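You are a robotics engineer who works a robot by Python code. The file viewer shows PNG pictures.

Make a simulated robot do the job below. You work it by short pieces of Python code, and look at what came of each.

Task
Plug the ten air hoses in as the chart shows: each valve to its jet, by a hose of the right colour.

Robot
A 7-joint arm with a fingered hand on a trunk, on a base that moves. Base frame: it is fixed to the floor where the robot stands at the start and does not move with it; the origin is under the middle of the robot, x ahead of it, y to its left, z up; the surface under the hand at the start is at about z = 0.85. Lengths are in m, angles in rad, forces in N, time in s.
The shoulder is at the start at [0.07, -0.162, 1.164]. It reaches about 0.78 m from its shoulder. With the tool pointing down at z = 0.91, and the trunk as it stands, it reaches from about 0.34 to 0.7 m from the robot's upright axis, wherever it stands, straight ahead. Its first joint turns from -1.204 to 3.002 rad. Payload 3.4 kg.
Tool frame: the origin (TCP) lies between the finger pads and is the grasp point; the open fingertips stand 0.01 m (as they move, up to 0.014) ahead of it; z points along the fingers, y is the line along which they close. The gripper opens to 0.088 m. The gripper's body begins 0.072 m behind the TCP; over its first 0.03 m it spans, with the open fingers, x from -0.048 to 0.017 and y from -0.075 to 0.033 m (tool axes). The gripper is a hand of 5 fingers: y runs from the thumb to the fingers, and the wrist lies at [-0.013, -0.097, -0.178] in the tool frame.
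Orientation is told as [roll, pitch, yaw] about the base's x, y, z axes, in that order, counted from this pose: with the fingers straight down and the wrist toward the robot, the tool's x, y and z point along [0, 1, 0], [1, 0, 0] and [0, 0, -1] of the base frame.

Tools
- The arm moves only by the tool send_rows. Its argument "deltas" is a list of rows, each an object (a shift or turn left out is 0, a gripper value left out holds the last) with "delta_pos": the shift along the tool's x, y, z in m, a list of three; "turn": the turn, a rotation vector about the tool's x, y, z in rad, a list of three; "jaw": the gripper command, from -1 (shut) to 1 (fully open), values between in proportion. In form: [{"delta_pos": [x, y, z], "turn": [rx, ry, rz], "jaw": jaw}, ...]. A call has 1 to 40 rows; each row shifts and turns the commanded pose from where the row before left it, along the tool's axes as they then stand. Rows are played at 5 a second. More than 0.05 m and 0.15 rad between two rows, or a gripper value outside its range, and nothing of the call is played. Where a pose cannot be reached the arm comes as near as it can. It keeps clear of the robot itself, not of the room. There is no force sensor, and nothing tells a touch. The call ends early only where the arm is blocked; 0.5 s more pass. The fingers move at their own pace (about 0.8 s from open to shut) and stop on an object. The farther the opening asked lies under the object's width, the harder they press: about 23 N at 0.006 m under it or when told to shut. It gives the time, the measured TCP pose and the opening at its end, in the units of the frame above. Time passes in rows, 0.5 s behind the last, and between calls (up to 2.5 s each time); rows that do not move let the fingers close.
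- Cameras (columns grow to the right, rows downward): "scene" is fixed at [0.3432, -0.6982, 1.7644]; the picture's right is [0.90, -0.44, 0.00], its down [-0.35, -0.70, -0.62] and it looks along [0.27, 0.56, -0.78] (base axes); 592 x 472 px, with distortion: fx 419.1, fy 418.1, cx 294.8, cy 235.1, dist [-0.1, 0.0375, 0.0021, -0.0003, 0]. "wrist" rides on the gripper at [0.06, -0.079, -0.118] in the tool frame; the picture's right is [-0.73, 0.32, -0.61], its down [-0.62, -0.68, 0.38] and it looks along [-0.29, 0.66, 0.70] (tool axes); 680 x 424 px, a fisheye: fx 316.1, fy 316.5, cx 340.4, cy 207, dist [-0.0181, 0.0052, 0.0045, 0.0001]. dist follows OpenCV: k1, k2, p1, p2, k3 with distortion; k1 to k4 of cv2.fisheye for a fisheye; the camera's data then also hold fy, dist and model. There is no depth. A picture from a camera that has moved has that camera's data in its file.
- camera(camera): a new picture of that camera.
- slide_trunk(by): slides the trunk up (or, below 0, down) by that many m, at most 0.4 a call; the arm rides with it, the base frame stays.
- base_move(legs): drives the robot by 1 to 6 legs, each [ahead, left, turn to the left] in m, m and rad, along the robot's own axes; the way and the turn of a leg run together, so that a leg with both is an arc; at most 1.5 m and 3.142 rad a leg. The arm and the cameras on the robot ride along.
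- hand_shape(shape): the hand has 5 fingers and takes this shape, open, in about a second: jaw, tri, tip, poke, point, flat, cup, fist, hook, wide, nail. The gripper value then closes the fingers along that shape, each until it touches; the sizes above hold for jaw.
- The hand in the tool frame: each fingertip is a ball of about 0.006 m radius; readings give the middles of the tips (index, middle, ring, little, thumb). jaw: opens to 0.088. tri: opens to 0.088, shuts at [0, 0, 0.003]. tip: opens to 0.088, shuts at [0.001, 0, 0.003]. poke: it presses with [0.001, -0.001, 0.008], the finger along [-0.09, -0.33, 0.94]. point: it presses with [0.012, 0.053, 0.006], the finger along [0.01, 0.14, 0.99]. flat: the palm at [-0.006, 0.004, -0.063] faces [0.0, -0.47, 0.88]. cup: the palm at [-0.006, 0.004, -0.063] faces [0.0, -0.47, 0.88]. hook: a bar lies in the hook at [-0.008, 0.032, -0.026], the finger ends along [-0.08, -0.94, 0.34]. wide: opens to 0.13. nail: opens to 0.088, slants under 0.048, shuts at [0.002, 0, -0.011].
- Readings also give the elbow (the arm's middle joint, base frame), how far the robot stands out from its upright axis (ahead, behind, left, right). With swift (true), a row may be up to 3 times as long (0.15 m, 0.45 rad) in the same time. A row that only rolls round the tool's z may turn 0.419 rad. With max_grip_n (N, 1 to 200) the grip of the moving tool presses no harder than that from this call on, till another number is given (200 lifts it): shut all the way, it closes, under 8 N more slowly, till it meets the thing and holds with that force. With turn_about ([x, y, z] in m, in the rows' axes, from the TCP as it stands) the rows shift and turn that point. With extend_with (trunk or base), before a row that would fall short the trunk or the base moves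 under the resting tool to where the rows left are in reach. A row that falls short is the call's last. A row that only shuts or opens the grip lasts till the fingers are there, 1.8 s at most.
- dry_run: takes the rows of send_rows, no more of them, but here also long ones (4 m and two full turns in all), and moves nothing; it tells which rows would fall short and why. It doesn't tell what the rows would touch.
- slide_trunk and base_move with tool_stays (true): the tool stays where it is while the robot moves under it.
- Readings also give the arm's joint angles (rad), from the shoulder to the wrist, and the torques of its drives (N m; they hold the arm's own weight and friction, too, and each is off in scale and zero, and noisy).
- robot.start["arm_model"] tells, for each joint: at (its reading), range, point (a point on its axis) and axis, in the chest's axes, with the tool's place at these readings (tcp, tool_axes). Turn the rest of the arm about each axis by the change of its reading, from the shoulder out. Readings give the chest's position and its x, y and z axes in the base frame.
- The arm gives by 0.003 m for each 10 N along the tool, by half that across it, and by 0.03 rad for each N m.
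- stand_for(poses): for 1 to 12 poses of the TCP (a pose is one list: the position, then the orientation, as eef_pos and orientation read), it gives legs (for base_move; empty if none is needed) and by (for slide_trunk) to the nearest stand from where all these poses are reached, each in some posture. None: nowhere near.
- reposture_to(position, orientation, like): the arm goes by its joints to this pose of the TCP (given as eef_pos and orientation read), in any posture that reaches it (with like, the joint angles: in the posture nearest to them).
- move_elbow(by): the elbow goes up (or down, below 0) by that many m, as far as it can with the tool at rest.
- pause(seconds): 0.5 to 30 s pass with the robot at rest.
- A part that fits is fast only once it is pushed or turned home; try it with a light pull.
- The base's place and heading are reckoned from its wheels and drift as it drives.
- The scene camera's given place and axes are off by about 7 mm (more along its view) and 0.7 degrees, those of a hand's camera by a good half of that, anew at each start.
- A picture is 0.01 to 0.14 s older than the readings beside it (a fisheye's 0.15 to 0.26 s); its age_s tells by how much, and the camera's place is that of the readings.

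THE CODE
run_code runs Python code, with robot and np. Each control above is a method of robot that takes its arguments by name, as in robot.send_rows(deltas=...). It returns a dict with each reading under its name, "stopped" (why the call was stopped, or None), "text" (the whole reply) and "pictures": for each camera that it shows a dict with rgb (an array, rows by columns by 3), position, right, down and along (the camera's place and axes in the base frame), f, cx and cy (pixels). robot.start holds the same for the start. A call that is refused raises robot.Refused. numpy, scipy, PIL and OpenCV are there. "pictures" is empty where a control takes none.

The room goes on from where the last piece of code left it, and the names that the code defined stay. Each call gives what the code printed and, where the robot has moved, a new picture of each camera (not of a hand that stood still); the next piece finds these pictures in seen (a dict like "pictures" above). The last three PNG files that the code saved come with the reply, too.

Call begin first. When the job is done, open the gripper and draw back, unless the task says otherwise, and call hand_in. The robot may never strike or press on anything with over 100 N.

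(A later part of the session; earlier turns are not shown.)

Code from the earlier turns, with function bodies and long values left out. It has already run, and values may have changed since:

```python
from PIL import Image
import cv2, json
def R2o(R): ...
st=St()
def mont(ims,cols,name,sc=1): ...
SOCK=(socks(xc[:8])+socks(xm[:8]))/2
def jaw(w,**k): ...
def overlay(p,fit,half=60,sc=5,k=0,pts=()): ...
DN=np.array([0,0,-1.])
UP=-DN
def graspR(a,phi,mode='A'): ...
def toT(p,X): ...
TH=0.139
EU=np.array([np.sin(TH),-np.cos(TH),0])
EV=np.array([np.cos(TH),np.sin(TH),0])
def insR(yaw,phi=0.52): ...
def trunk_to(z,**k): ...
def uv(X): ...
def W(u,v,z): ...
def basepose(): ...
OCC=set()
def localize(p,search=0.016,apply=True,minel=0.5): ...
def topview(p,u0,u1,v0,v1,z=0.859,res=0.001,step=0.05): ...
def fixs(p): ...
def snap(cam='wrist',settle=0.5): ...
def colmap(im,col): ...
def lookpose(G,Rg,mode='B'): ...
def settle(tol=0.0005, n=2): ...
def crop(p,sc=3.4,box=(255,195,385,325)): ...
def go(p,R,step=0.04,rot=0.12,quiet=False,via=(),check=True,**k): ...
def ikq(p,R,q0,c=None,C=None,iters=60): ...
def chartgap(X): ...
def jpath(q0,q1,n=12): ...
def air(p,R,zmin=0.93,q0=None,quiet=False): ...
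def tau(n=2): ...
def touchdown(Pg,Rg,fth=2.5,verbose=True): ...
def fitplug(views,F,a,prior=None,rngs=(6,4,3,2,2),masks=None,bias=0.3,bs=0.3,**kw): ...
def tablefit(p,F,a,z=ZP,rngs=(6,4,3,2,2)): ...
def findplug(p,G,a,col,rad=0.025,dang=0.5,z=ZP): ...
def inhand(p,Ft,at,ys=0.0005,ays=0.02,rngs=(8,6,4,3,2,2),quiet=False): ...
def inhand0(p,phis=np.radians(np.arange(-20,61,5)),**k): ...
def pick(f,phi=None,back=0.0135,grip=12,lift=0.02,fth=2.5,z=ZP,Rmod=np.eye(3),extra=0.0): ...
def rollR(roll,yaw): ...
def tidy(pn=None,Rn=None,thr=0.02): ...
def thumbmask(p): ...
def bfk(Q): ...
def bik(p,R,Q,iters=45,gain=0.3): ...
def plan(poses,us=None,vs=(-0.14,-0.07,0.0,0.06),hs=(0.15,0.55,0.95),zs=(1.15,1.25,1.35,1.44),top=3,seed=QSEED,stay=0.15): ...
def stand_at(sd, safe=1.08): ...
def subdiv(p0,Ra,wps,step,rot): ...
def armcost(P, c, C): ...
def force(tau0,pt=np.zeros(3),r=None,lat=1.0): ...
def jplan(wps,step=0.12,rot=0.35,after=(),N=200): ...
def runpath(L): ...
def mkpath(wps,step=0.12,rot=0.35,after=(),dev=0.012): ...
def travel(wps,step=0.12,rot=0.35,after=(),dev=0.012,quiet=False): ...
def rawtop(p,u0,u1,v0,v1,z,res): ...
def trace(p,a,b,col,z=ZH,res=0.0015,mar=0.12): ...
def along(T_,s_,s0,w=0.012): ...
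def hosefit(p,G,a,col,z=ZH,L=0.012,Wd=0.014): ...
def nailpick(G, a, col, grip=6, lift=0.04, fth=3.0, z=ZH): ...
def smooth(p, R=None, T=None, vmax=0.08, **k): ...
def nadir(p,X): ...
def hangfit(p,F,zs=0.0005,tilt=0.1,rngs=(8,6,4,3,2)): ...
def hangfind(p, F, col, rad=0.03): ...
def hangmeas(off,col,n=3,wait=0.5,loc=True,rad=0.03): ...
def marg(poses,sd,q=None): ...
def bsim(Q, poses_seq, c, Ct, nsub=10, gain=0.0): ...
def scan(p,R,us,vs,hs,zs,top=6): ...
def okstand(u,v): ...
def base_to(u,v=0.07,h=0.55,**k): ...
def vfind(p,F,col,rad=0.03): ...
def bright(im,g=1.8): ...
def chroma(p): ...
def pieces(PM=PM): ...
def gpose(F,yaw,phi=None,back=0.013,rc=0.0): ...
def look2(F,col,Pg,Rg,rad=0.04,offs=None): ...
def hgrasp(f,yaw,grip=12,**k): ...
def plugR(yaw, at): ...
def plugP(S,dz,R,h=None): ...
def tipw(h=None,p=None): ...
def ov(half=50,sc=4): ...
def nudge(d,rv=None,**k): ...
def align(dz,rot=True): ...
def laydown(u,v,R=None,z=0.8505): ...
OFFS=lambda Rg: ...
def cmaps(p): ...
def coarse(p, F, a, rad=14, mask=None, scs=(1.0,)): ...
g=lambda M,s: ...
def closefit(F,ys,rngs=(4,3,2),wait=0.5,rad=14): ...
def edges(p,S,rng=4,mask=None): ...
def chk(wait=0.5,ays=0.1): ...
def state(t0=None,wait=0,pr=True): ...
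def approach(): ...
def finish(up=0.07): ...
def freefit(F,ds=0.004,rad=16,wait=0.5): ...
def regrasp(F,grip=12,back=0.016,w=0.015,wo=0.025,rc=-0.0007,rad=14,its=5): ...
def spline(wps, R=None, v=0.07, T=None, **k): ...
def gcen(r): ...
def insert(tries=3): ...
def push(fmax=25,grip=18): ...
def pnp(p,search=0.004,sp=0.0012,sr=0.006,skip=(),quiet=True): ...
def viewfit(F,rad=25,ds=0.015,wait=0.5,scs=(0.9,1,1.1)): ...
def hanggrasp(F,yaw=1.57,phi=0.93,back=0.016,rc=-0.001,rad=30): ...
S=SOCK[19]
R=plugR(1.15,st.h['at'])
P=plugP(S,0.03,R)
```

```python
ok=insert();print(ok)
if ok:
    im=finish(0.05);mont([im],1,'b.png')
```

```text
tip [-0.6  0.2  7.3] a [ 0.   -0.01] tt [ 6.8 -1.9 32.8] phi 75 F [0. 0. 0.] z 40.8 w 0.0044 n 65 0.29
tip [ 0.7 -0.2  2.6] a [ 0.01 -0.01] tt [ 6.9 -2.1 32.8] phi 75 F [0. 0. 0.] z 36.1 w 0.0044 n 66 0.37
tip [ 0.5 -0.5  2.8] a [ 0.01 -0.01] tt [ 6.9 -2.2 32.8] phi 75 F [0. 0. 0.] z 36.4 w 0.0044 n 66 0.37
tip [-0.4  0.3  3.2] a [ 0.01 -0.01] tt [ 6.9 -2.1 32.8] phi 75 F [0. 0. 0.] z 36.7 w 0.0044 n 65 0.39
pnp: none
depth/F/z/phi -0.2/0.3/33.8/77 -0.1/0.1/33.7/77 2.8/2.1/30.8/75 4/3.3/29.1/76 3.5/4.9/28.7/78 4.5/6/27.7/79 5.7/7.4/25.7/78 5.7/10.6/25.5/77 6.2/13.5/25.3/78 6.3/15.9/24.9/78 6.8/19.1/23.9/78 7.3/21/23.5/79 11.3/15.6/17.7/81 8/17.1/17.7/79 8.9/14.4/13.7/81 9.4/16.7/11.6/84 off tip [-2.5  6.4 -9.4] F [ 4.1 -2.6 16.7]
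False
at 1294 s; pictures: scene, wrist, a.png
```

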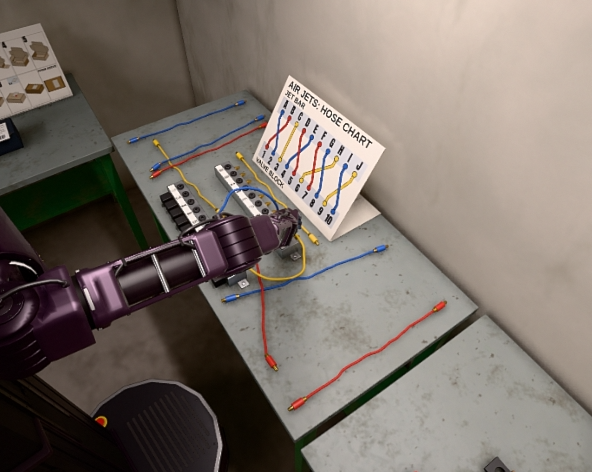

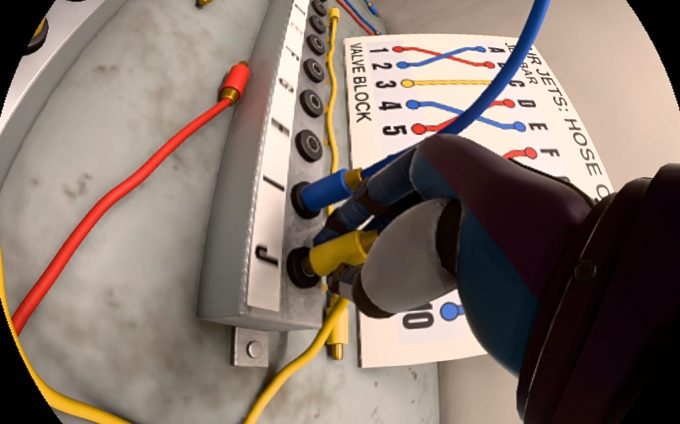

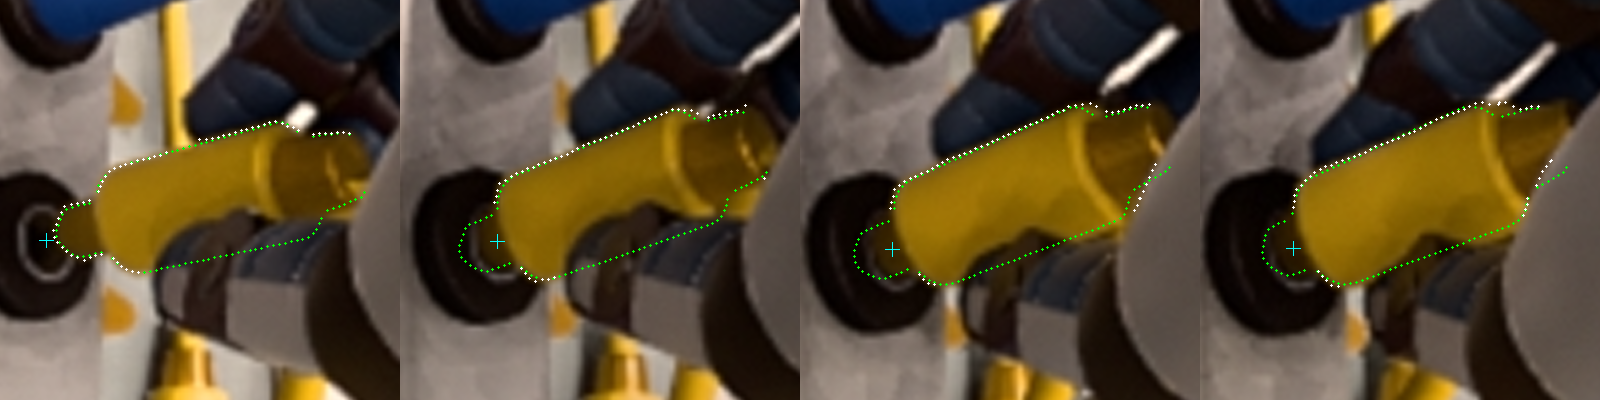

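```python
def sockfit(p,dep=0.006,a0=DN,rngs=(8,6,4,3,2),mask=True):
    S=SOCK[st.si];ns=st.nostem;st.nostem=True
    def pr(F_,a):
        m=F_+a*((S[2]-0.001-F_[2])/a[2])
        return np.r_[(m-S)[:2]/0.0003,a[:2]/0.3]*3
    f=fitplug([p],S-a0*(0.0123-dep),a0,prior=pr,rngs=rngs,masks=[thumbmask(p)] if mask else None);st.nostem=ns
    f['dep']=S[2]-f['tip'][2];return f
p=snap(settle=0);pnp(p,skip=(19,),quiet=False)
f=sockfit(p);print('dep',f['dep']*1000,'axis',uv(f['a']),f['n'],f['rms'],f['bias'])
print('F tool',toT(p,f['F'])*1000,'axis tool',p['fR'].T@f['a'],st.r['fingertips'],st.r['grip_width'],force(st.t0),'lag',uv(p['fp']-st.p)*1000)
for t in st.r['fingertips']: print(np.round(uv(p['fp']+p['fR']@t-S)*1000,1))
mont([overlay(p,f,60,6,0,[S]+[p['fp']+p['fR']@t for t in st.r['fingertips']])],1,'a.png')
```

```text
pnp [12, 13, 14, 15, 16, 17] [ 0.4 -0.   0.7  0.6  0.   1.9] rms 0.06
dep 8.25730478049791 axis [ 0.3534 -0.4296 -0.831 ] 66 0.3344387649165302 0.19180018716484964
F tool [ 3.397  -1.0445  9.0243] axis tool [ 0.4335 -0.5957  0.6762] [[0.0049, 0.0101, 0.0048], [-0.0101, 0.0036, 0.0024], [-0.0227, 0.003, -0.0001], [-0.0351, 0.0038, -0.0105], [-0.0074, -0.0036, -0.0007]] 0.0026 [ 4.0661 -2.5752 16.7207] lag [-0.2916  3.553   7.896 ]
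[-12.1   3.5   7. ]
[ 0.2 13.3 12.3]
[ 6.1 23.3 17.8]
[10.6 31.5 31. ]
[ 5.6  7.1 13.7]
at 1294 s; pictures: a.png
```

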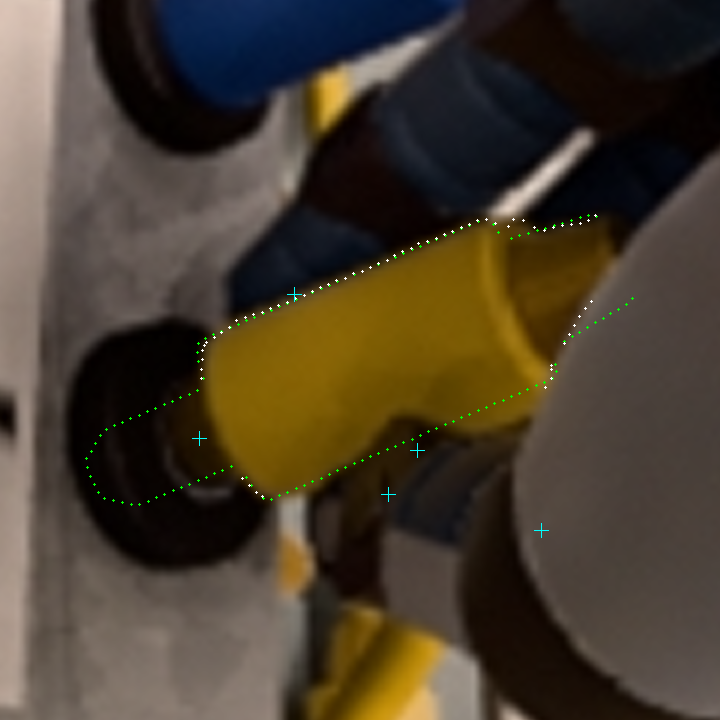

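```python
ims=[]
M=np.zeros(p['rgb'].shape[:2],np.uint8);cv2.fillPoly(M,[np.array([[325,275],[335,262],[352,262],[356,262],[362,248],[372,232],[420,200],[420,330],[325,330]],np.int32)],1)
st.nostem=False
for dep in (0.003,0.006):
    ims.append(overlay(p,dict(F=S+UP*(0.0123-dep),a=DN),55,5,0,[S]))
st.nostem=True
def pr(F_,a):
    m=F_+a*((S[2]-0.001-F_[2])/a[2]);return np.r_[(m-S)[:2]/0.0005,a[:2]/0.15]*3
f=fitplug([p],S+UP*0.007,DN,prior=pr,rngs=(8,6,4,3,2),masks=[M]);print((S[2]-f['tip'][2])*1000,uv(f['a']),f['n'],f['rms'],f['bias'],toT(p,f['F']-f['a']*0.034)*1000)
ims.append(overlay(p,f,55,5,0,[S]))
mont([bright(i,1.3) for i in ims],3,'a.png')
```

```text
5.580708395223732 [ 0.0939  0.0265 -0.9952] 58 0.1753928032435671 0.3049375221570037 [ -2.8853   4.9686 -28.7054]
at 1294 s; pictures: a.png
```

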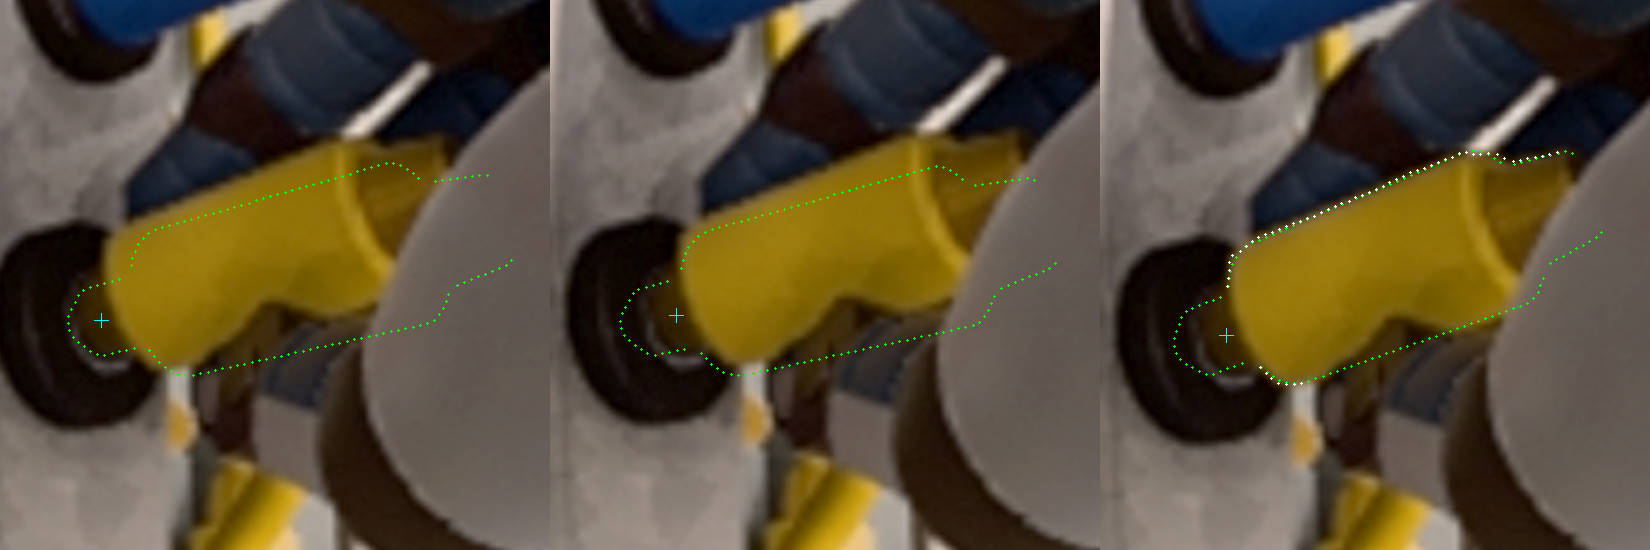

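```python
def thenar():
    M=np.zeros((424,680),np.uint8);cv2.fillPoly(M,[np.array([[325,275],[335,262],[352,262],[354,258],[360,244],[372,228],[420,200],[420,330],[325,330]],np.int32)],1);return M
def sockfit(f0=None,wait=0,dep=0.006,tm=False):
    p=snap(settle=wait);pnp(p,skip=(st.si,));S=SOCK[st.si];ns=st.nostem;st.nostem=True
    def pr(F_,a):
        m=F_+a*((S[2]-0.001-F_[2])/a[2]);return np.r_[(m-S)[:2]/0.0005,a[:2]/0.1]*3
    M=thenar()|(thumbmask(p) if tm else 0)
    f=fitplug([p],S+UP*(0.0123-dep) if f0 is None else f0['F'],DN if f0 is None else f0['a'],prior=pr,rngs=(6,4,3,2),masks=[M]);st.nostem=ns
    f['dep']=S[2]-f['tip'][2];f['p']=p
    print('dep',round(f['dep']*1000,1),'axis',np.round(uv(f['a'])[:2],3),'n',f['n'],round(f['rms'],2),'F',np.round(force(st.t0),1),'tcp',np.round(uv(p['fp']-S)*1000,1),'w',st.r['grip_width']);return f
ims=[]
for k in range(4):
    nudge(UP*0.0022+EV*0.0007);f=sockfit(f);ims.append(overlay(f['p'],f,50,4,0,[S]))
    if force(st.t0)[2]<1: break
mont(ims,4,'a.png')
```

```text
dep 5.6 axis [0.087 0.03 ] n 54 0.27 F [ 3.2 -1.5 12.2] tcp [-0.8  2.3 10.9] w 0.0026
dep 5.6 axis [0.087 0.031] n 54 0.2 F [ 3.5 -0.5  9.9] tcp [-0.8  2.4 11.2] w 0.0026
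dep 5.6 axis [0.083 0.031] n 56 0.22 F [ 2.4 -1.1  5.6] tcp [-0.4  2.7 11.8] w 0.0026
dep 5.6 axis [0.087 0.025] n 57 0.24 F [ 1.  -0.4  2.1] tcp [-0.8  3.  11.8] w 0.0026
at 1296 s; pictures: scene, wrist, a.png
```

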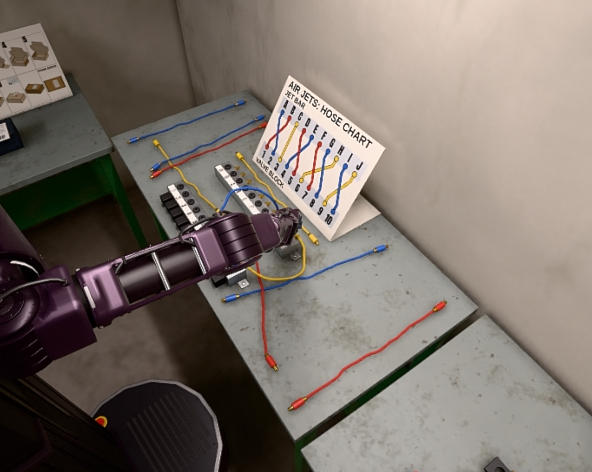

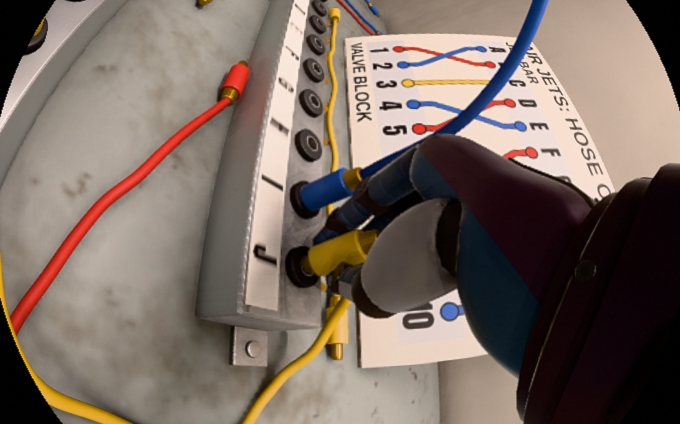

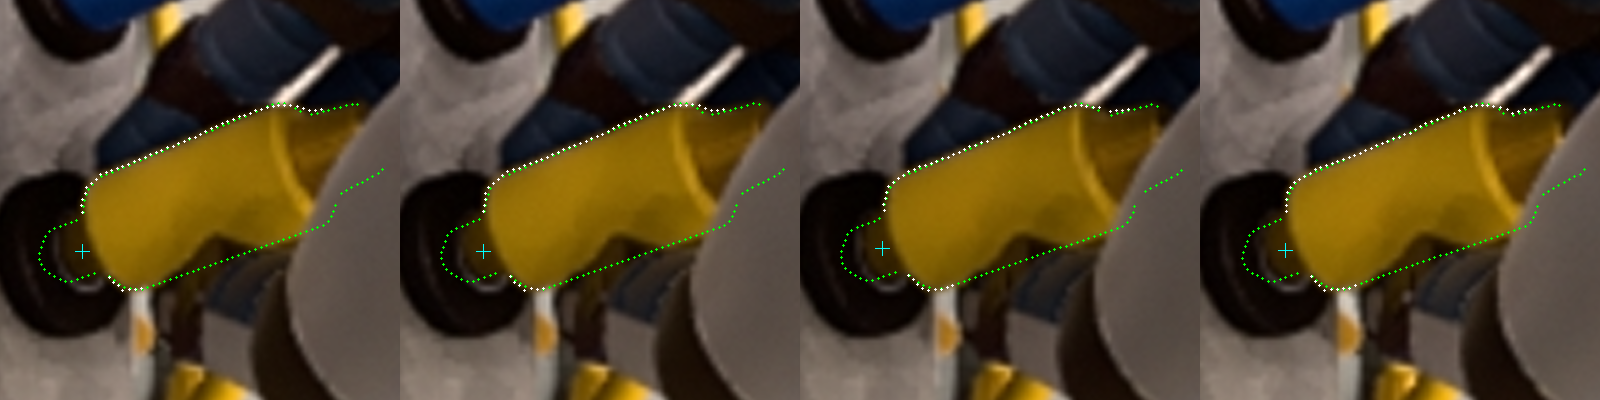

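```python
nudge(UP*0.001);jaw(0.02);f=sockfit(f,wait=0.5);i1=overlay(f['p'],f,50,4,0,[S]);print(st.r['fingertips'])
mont([i1],4,'a.png')
```

```text
dep 7.3 axis [ 0.117 -0.014] n 59 0.25 F [-0.  -0.1 -0.2] tcp [-0.5  1.5 13.4] w 0.0188
[[0.0057, 0.0153, 0.0043], [-0.0106, 0.0158, 0.0039], [-0.0224, 0.0153, 0.0006], [-0.0356, 0.0182, -0.0095], [-0.0003, -0.0171, 0.0028]]
at 1299 s; pictures: scene, wrist, a.png
```

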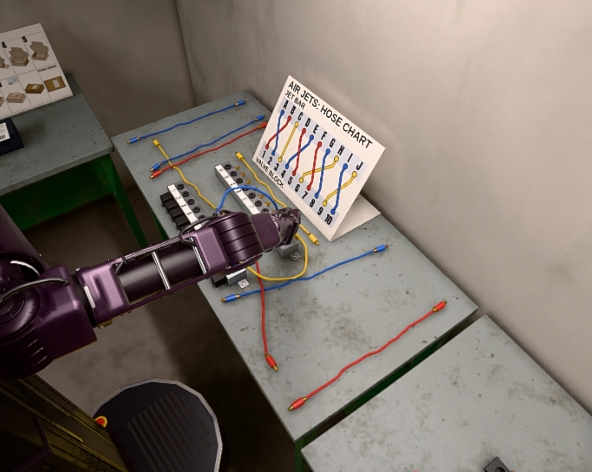

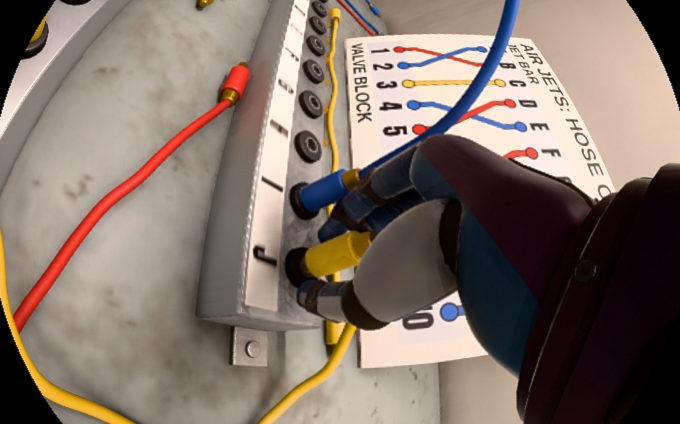

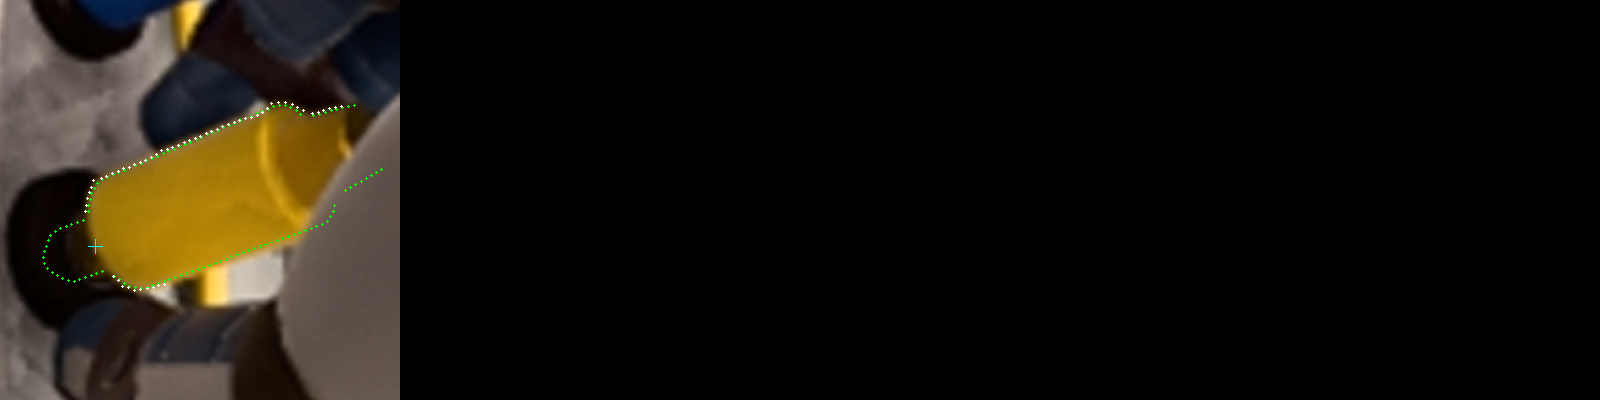

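```python
def recentre(f,back=0.015):
    S=SOCK[st.si];gx=-0.0012 if st.r['shape']=='jaw' else 0.0
    for k in range(2):
        p=f['p'];G=S+UP*(0.0123-f['dep']+back);d=G-(p['fp']+p['fR']@np.array([gx,0.0005,0.003]))
        if k and np.linalg.norm(d[:2])<0.0007: break
        nudge(d);f=sockfit(f,wait=0.5,tm=True)
    return f
def home(f,grip=18,fmax=25):
    S=SOCK[st.si];st.t0=t0=tau();jaw(0.0,max_grip_n=grip);f=sockfit(f,tm=True);ims=[overlay(f['p'],f,50,4,0,[S])];print(np.array(st.r['fingertips'])[[0,1,4]].tolist())
    for k in range(12):
        nudge(DN*0.002);f=sockfit(f,tm=True);F=force(t0)
        if k%3==2: ims.append(overlay(f['p'],f,50,4,0,[S]))
        if F[2]>fmax or (f['dep']>0.011 and F[2]>17): break
    ims.append(overlay(f['p'],f,50,4,0,[S]));mont(ims[-4:],4,'a.png')
    st.h=dict(st.h,Ft=toT(f['p'],f['F']),at=f['p']['fR'].T@f['a']);return f
f=recentre(f);f=home(f)
```

```text
dep 7.4 axis [0.105 0.006] n 49 0.22 F [-0.4 -0.3  0.1] tcp [-0.4 -1.4 21.7] w 0.0195
dep 7.2 axis [0.101 0.016] n 47 0.23 F [ 0.4  0.5 -0.2] tcp [ 0.3 -2.6 22.7] w 0.0195
dep 7.6 axis [0.072 0.01 ] n 45 0.22 F [ 0.6 -0.2 -0.7] tcp [ 0.3 -2.3 22.4] w 0.0058
[[0.0068, 0.0136, 0.0034], [-0.0097, 0.0093, 0.0031], [0.0001, -0.0083, 0.0014]]
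dep 6.9 axis [0.109 0.005] n 46 0.18 F [ 0.8 -0.8  1.6] tcp [ 0.8 -2.4 22.4] w 0.0049
dep 6.9 axis [0.114 0.009] n 46 0.18 F [ 0.8 -0.1  4.4] tcp [ 0.3 -2.3 21.2] w 0.0049
dep 7.3 axis [0.116 0.009] n 48 0.17 F [-0.5 -1.7  7.8] tcp [ 0.6 -2.5 21.3] w 0.0039
dep 7.2 axis [0.12  0.006] n 47 0.21 F [ 0.9 -1.4 11. ] tcp [ 0.7 -3.2 21.1] w 0.0035
dep 7.5 axis [0.113 0.011] n 47 0.18 F [-0.3 -2.4 11.9] tcp [ 0.8 -3.1 20.4] w 0.004
dep 7.6 axis [0.112 0.001] n 46 0.24 F [ 0.2 -3.2 14.8] tcp [ 0.7 -2.4 19.5] w 0.005
dep 8.0 axis [0.121 0.013] n 45 0.13 F [ 1.1 -4.2 14.3] tcp [ 0.7 -2.5 18.8] w 0.0053
dep 8.3 axis [0.12 0.01] n 46 0.3 F [-0.4 -4.4 16.2] tcp [ 2.  -3.2 16.9] w 0.0048
dep 8.0 axis [0.12 0.01] n 46 0.25 F [ 0.3 -5.1 17.8] tcp [ 1.8 -3.2 16.7] w 0.0046
dep 7.9 axis [0.114 0.012] n 46 0.22 F [ 0.2 -5.2 20.3] tcp [ 1.6 -2.9 16.2] w 0.0045
dep 8.0 axis [0.11  0.013] n 47 0.33 F [ 0.2 -5.5 22.1] tcp [ 0.9 -2.5 14.7] w 0.0046
dep 8.0 axis [0.096 0.032] n 42 0.34 F [ 0.7 -4.3 16.5] tcp [ 0.6 -1.9  9.8] w 0.0045
at 1310 s; pictures: scene, wrist, a.png
```

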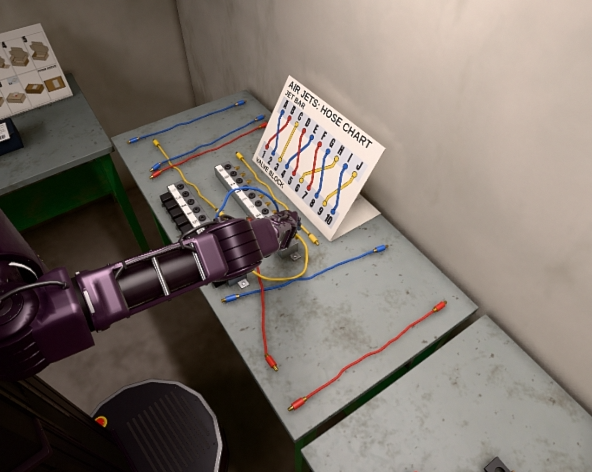

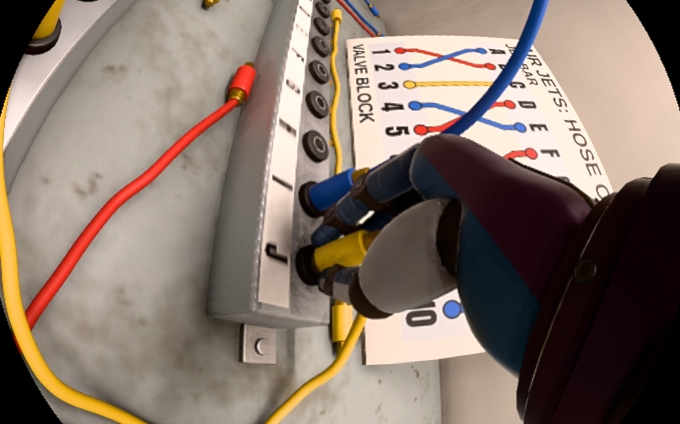

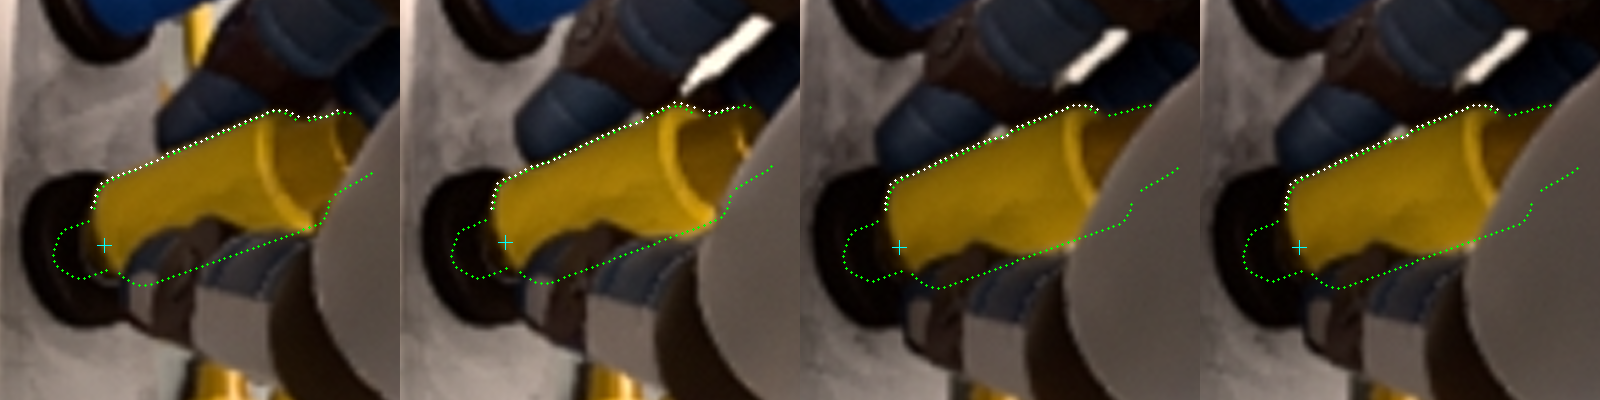

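```python
nudge(UP*0.008,max_grip_n=10);jaw(0.02);f=sockfit(f,wait=0.5,tm=True)
f=recentre(f,0.017)
def straighten(f,n=4,tol=0.025):
    for k in range(n):
        a=f['a']*[1,1,0]
        if np.linalg.norm(a)<tol: break
        nudge(a*0.018,np.cross(f['a'],DN)*0.3);f=sockfit(f,tm=True)
    return f
st.t0=tau();jaw(0.0,max_grip_n=14);f=sockfit(f,tm=True);print(np.array(st.r['fingertips'])[[0,1,4]].tolist())
f=straighten(f);print(np.array(st.r['fingertips'])[[0,1,4]].tolist())
mont([overlay(f['p'],f,55,6,0,[S])],1,'a.png')
```

```text
dep 8.4 axis [0.052 0.02 ] n 40 0.18 F [ 0.2 -0.9  0.9] tcp [ 0.9 -2.6  8.3] w 0.0204
dep 8.8 axis [ 0.075 -0.028] n 46 0.28 F [-0.4 -0.7  1.2] tcp [-1.  -1.3 21.6] w 0.0203
dep 8.7 axis [ 0.075 -0.027] n 48 0.28 F [-0.4 -0.3  0.2] tcp [-0.4 -2.4 23.8] w 0.0203
dep 8.8 axis [ 0.039 -0.02 ] n 48 0.23 F [-0.  -0.1 -0.1] tcp [-0.1 -2.2 23.5] w 0.0087
[[0.006, 0.012, 0.0043], [-0.0092, 0.0089, 0.0032], [0.0003, -0.0098, 0.0015]]
dep 8.9 axis [ 0.034 -0.026] n 50 0.22 F [ 1.   1.3 -1.9] tcp [ 0.5 -2.7 24. ] w 0.0086
dep 9.4 axis [ 0.018 -0.009] n 50 0.27 F [ 0.1  1.3 -2.6] tcp [ 0.7 -3.3 24. ] w 0.0087
[[0.0047, 0.0111, 0.0031], [-0.0099, 0.0093, 0.0037], [0.0003, -0.0098, 0.0015]]
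at 1318 s; pictures: scene, wrist, a.png
```

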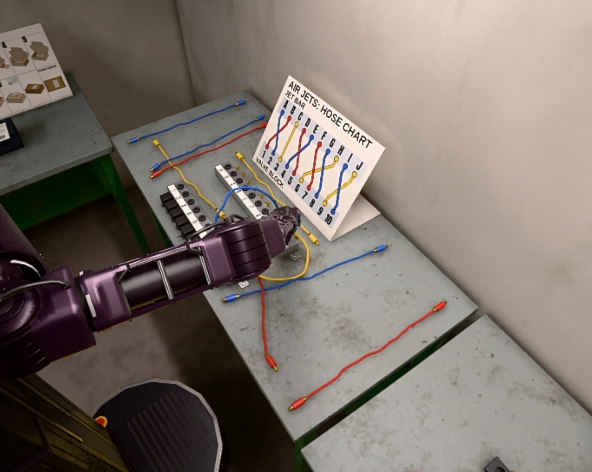

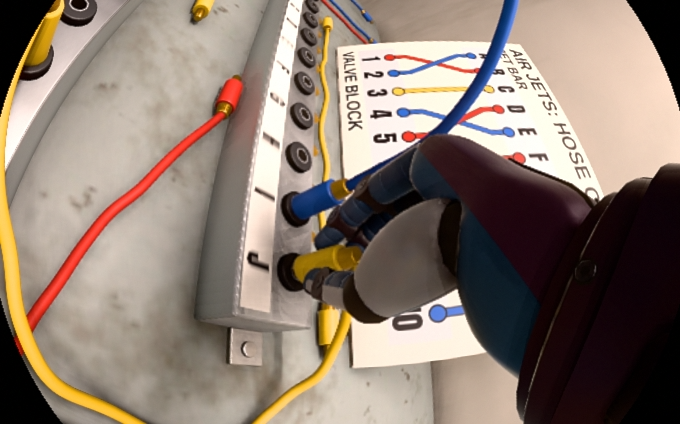

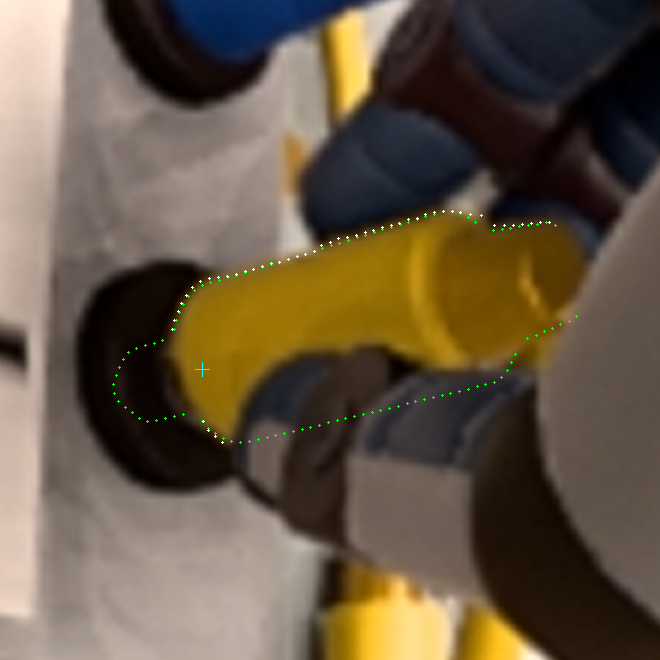

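```python
def home(f,grip=18,fmax=24):
    S=SOCK[st.si];t0=st.t0;st.r=robot.send_rows(deltas=[{'jaw':-1}],max_grip_n=grip);ims=[]
    for k in range(13):
        a=f['a']*[1,1,0];a*=np.linalg.norm(a)>0.025
        nudge(DN*(0.002 if np.linalg.norm(a)<0.07 else 0.0007)+a*0.015,np.cross(a+DN,DN)*0.25);f=sockfit(f,tm=True);F=force(t0)
        if k%3==2: ims.append(overlay(f['p'],f,50,4,0,[S]))
        if F[2]>fmax or (f['dep']>0.0112 and F[2]>16) or f['p']['fp'][2]-S[2]<0.011: break
    ims.append(overlay(f['p'],f,50,4,0,[S]));mont(ims[-4:],4,'a.png')
    st.h=dict(st.h,Ft=toT(f['p'],f['F']),at=f['p']['fR'].T@f['a']);return f
f=home(f)
```

```text
dep 8.5 axis [ 0.039 -0.036] n 50 0.26 F [ 0.  -0.2  2.7] tcp [ 1.1 -2.8 24.7] w 0.0051
dep 9.2 axis [ 0.07  -0.022] n 49 0.24 F [0.6 0.7 6.9] tcp [ 1.2 -4.2 24. ] w 0.0054
dep 9.3 axis [ 0.045 -0.023] n 49 0.27 F [0.9 0.3 7.3] tcp [ 1.9 -4.2 23.5] w 0.0054
dep 9.7 axis [-0.003 -0.03 ] n 42 0.24 F [ 2.6  0.7 11.2] tcp [ 3.1 -4.7 22.7] w 0.0063
dep 9.1 axis [ 0.085 -0.013] n 43 0.49 F [-2.5  1.4  8.1] tcp [ 2.9 -5.7 20.6] w 0.0044
dep 8.7 axis [ 0.09 -0.02] n 42 1.03 F [-3.2  2.7  6.8] tcp [ 1.5 -7.9 19.3] w 0.0043
dep 9.1 axis [ 0.061 -0.036] n 42 1.07 F [-2.7  2.7  9.2] tcp [ 3.1 -8.1 19.5] w 0.0032
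dep 10.0 axis [ 0.046 -0.033] n 44 0.91 F [-1.7  2.7 10.4] tcp [ 3.5 -9.  19.1] w 0.0032
dep 10.7 axis [ 0.044 -0.04 ] n 40 0.89 F [-1.1  3.2 12.8] tcp [ 5.  -9.8 18.6] w 0.003
dep 10.4 axis [ 0.025 -0.038] n 39 1.1 F [-1.6  3.5 16.2] tcp [ 4.6 -9.4 18. ] w 0.003
dep 12.4 axis [ 0.037 -0.04 ] n 39 0.88 F [ 0.1  3.8 13.5] tcp [ 4.4 -8.8 15.4] w 0.0032
dep 13.5 axis [ 0.013 -0.036] n 40 1.2 F [ 0.3  3.6 15.9] tcp [  5.2 -10.3  14.8] w 0.0032
dep 13.9 axis [-0.004 -0.034] n 40 1.18 F [ 1.5  3.  18.9] tcp [ 5.7 -9.9 13.4] w 0.0032
at 1328 s; pictures: scene, wrist, a.png
```

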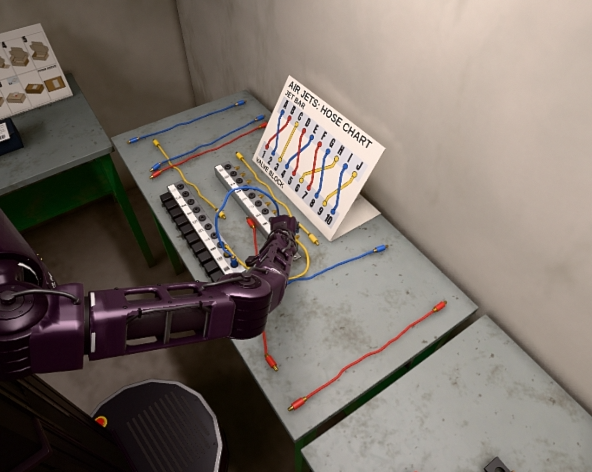

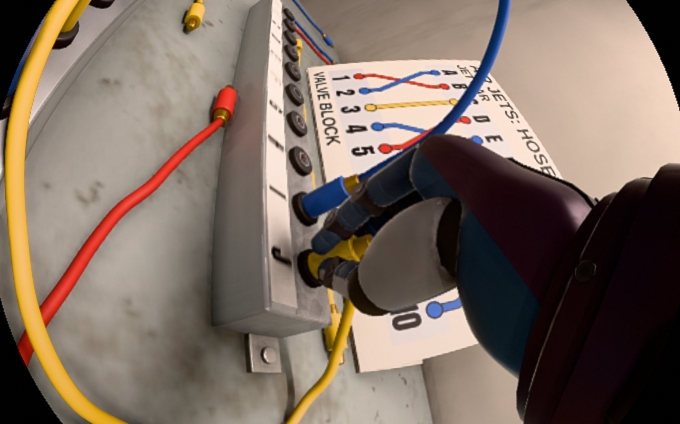

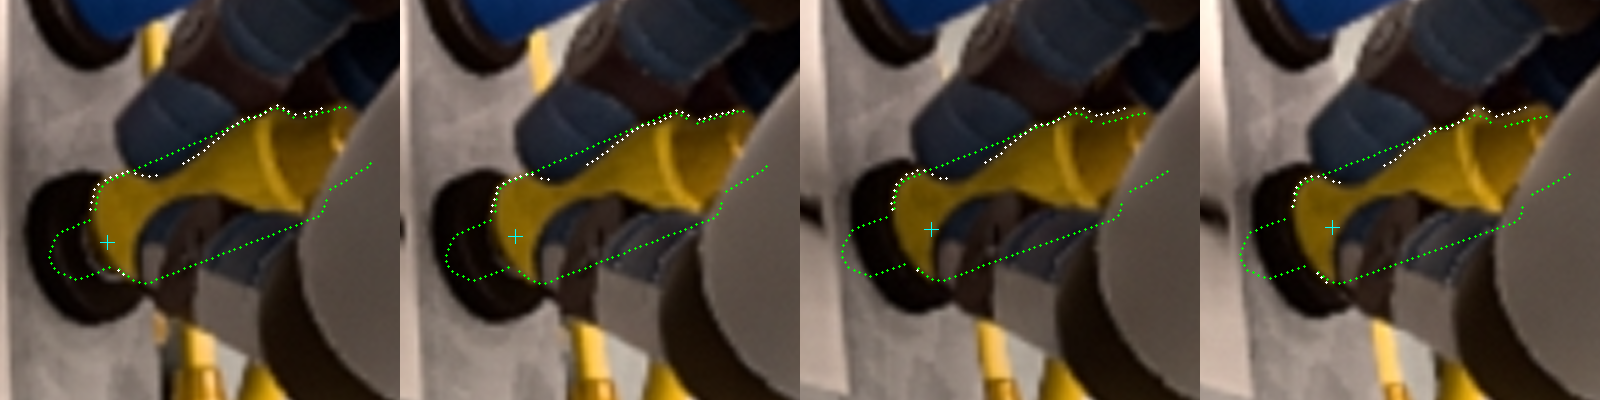

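```python
nudge(UP*0.008,max_grip_n=10);jaw(0.022)
smooth(st.p+UP*0.012+EV*0.007-EU*0.004,T=1.2)
f=sockfit(None,wait=0.5,dep=0.012,tm=True);i1=overlay(f['p'],f,55,6,0,[S])
print(R2o(st.R),st.r['joint angles'])
mont([i1],1,'a.png')
```

```text
dep 13.4 axis [-0.011 -0.028] n 57 0.28 F [ 3.4  0.7 -0.9] tcp [ 4.7 -2.4 23.2] w 0.0222
[-0.2823 -0.3039  1.2925] [1.206, 0.353, -1.92, 1.042, 0.525, -0.01, 0.646]
at 1332 s; pictures: scene, wrist, a.png
```

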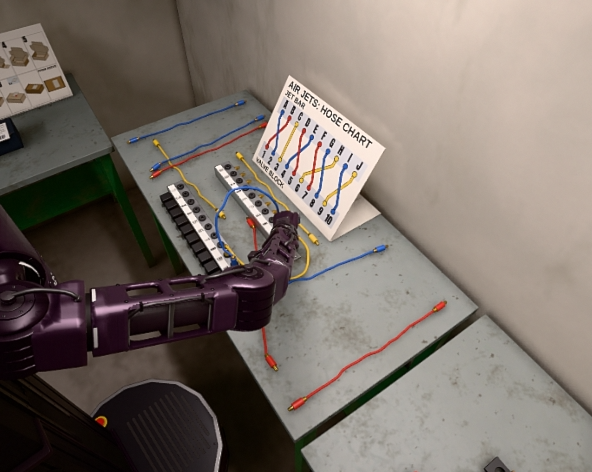

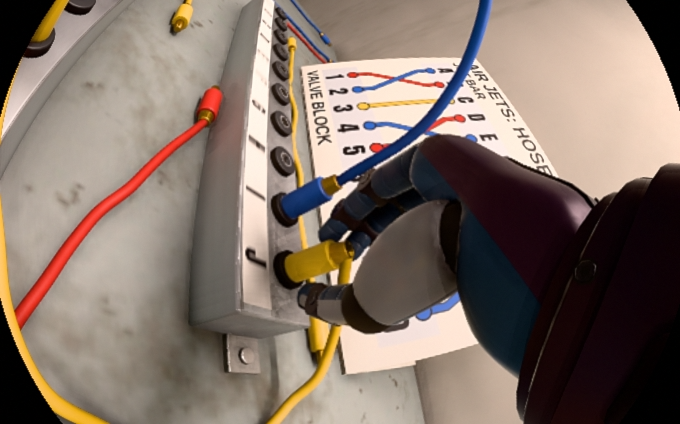

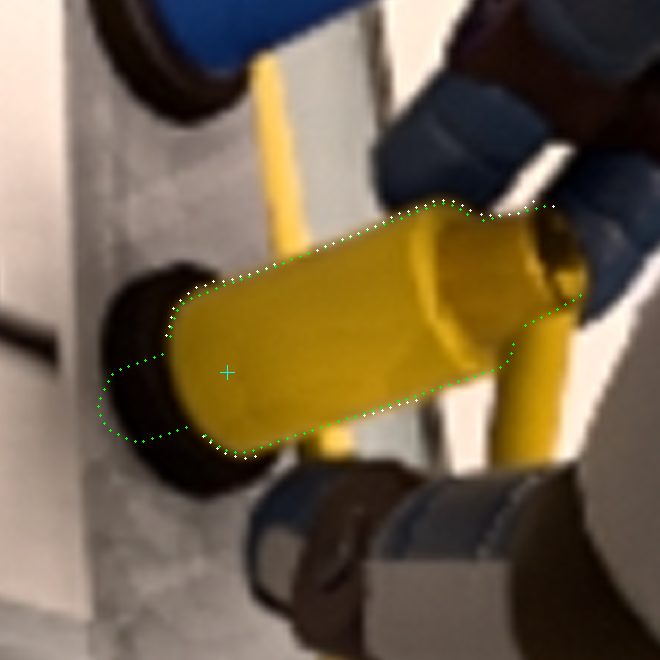

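```python
R=insR(1.15,1.35);smooth(S+UP*0.016-R@np.array([-0.0012,0.0005,0.003])+UP*0.002,R,T=2)
f=sockfit(f,wait=0.5,tm=True);f['dep']=0.0123;f=recentre(f,0.016)
def pulltest(f):
    st.t0=t0=tau();jaw(0.0,max_grip_n=14);f=sockfit(f,tm=True);d0=f['dep']
    for k in range(7):
        nudge(UP*0.0015);F=force(t0)
        if F[2]<-4: break
    f=sockfit(f,tm=True);print('pull',round(F[2],1),'depth change',round((f['dep']-d0)*1000,1));nudge(DN*0.0025);jaw(0.022)
    return f
f=pulltest(f);smooth(st.p+UP*0.015,T=1.2);f=sockfit(f,wait=0.5,tm=True);OCC.add(19)
spline([st.p+UP*0.05+EU*0.01,st.p+UP*0.13+EU*0.06-EV*0.03],T=3);p=snap(settle=1)
```

```text
dep 13.6 axis [-0.023 -0.063] n 45 0.37 F [ 4.1 -3.5 -3.3] tcp [-1.1 -1.8 20.7] w 0.0214
dep 13.6 axis [-0.025 -0.054] n 44 0.29 F [ 3.6 -5.1 -2.6] tcp [ 0.3 -2.2 19.1] w 0.0236
dep 13.5 axis [-0.031 -0.049] n 42 0.28 F [ 4.7 -4.2 -1.2] tcp [-0.8 -2.1 18.1] w 0.0218
dep 13.2 axis [-0.002 -0.065] n 39 0.27 F [-2.5  3.8 -1.7] tcp [-1.5 -2.1 16.8] w 0.0069
dep 12.7 axis [-0.016 -0.034] n 38 0.12 F [-1.8  4.4 -7.2] tcp [-1.3 -2.4 16.7] w 0.0073
pull -7.2 depth change -0.5
dep 13.0 axis [-0.014 -0.058] n 49 0.23 F [-1.   2.  -3.3] tcp [-1.1 -2.6 32.2] w 0.0229
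at 1351 s; pictures: scene, wrist
```

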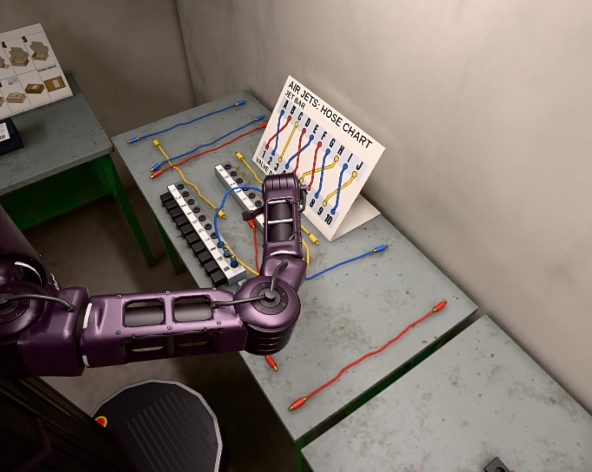

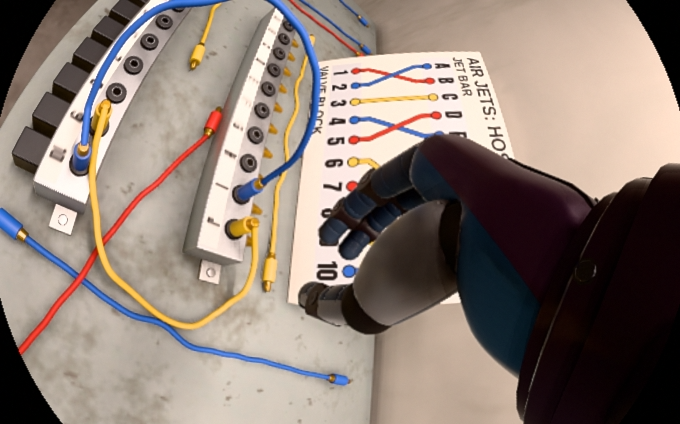

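```python
smooth(W(0.33,0.50,1.12),T=3)
st.r=robot.hand_shape(shape='nail');jaw(0.018)
st.col='r';p=snap();localize(p,search=0.01,minel=0.4)
T_,s_=trace(p,(0.385,0.403),(0.16,0.505),'r');G,d=along(T_,s_,0.075);print(uv(G),uv(d),s_[-1])
a=-d;Rg=graspR(a,0,'B');print('yaw',R2o(Rg)[2]-TH)
sd,qs=plan([(G+UP*0.1,Rg),(G,Rg),(W(0.38,0.39,0.86),rollR(0,1.57))],us=np.arange(0.3,0.85,0.08),vs=(-0.14,-0.07,0,0.06),hs=(0.3,0.6,0.9,1.2,1.5),zs=(1.25,1.35,1.44),top=5)
Image.fromarray(topview(p,0.0,0.6,0.33,0.8,res=0.001)).save('a.png')
```

```text
localize n 9 shift mm [0.5098 0.4686] rot 0.0014 rms mm 0.25
[0.3148 0.4324 0.8545] [-0.8747  0.4847  0.    ] 0.24596934636666123
yaw 2.6355872186193716
stand [0.62 0.06 1.5  1.35] m 0.49 [[0.3, 1.2, -0.8, 1.6, 1.9, -0.9, -1.3], [-0.5, 0.8, -0.2, 1.9, 0.4, -0.6, 0.3]]
stand [0.54 0.06 1.2  1.35] m 0.46 [[0.7, 1.1, -1.1, 1.7, 1.8, -1.0, -1.3], [-0.3, 1.0, -0.6, 2.0, 0.3, -0.5, 0.4]]
stand [0.3  0.06 0.9  1.44] m 0.42 [[0.2, 1.2, -1.0, 1.6, 1.8, -0.9, -1.9], [-0.6, 0.8, -0.2, 1.5, 1.7, -0.4, -1.6]]
stand [0.38 0.06 0.9  1.35] m 0.41 [[0.7, 1.2, -1.2, 1.9, 1.8, -1.0, -1.5], [-0.4, 1.2, -0.7, 2.0, 0.6, -0.3, 0.1]]
stand [0.54 0.06 1.2  1.44] m 0.43 [[0.5, 0.9, -1.1, 1.4, 1.8, -0.9, -1.5], [-0.3, 0.7, -0.5, 1.6, 0.6, -0.4, -0.2]]
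at 1359 s; pictures: scene, wrist, a.png
```

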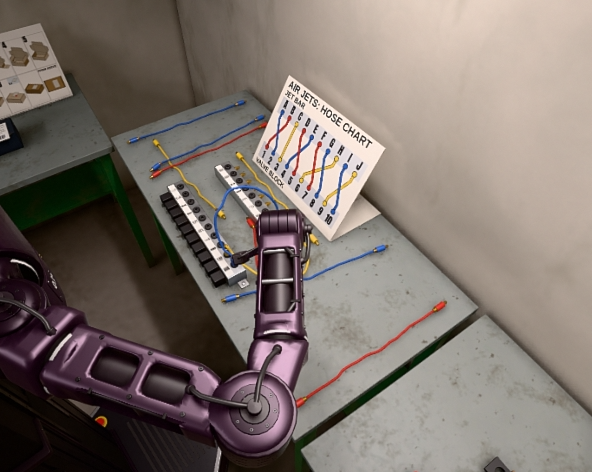

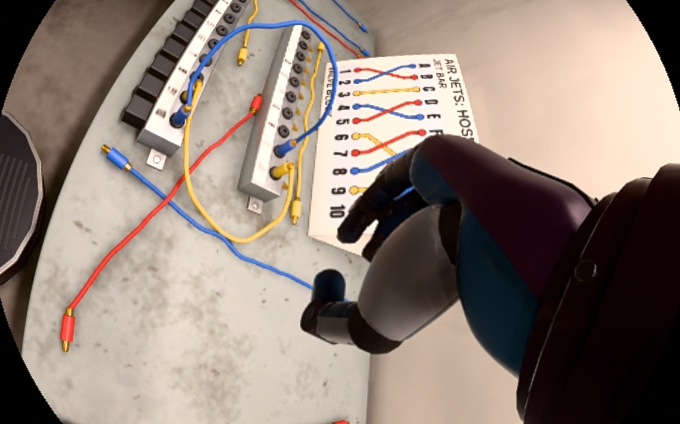

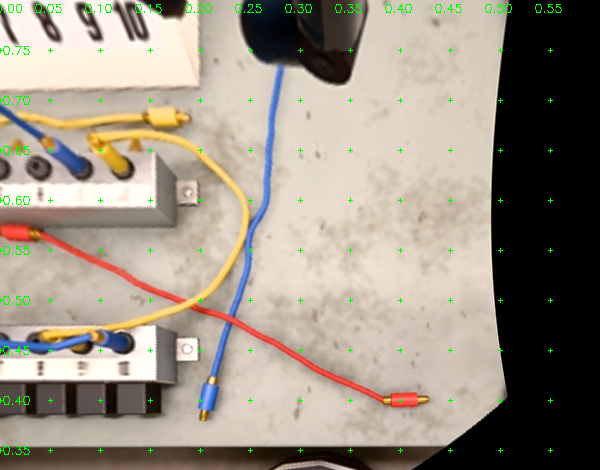

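```python
trunk_to(1.38)
go(W(0.36,0.46,1.08),rollR(0,1.9),quiet=True)
base_to(0.54,0.04,1.2,tool_stays=True)
go(G+UP*0.07,Rg,rot=0.1)
nailpick(G,a,'r',lift=0.05)
```

```text
base u,v,h [0.541 0.043 1.24 ] stop None
t 1373.1 uvz [0.3146 0.4313 0.9258] err [-1.1  0.1  1.3] w 0.0174 q [ 0.75  1.09 -1.42  1.51  2.   -0.79 -1.56]
hose [0.3115 0.4265 0.8545] [ 0.8799 -0.4752 -0.    ] 0.0071 48
dy 1.6 32
touch [(-3.4, 0.3), (-4.2, 1.4), (-5.0, 2.9), (-5.8, 5.2)] z 0.843
w 0.0022 0.0001 [ 0.0054  0.0007 -0.01    0.0025 -0.0128 -0.0116]
at 1388 s; pictures: scene, wrist, a.png
```

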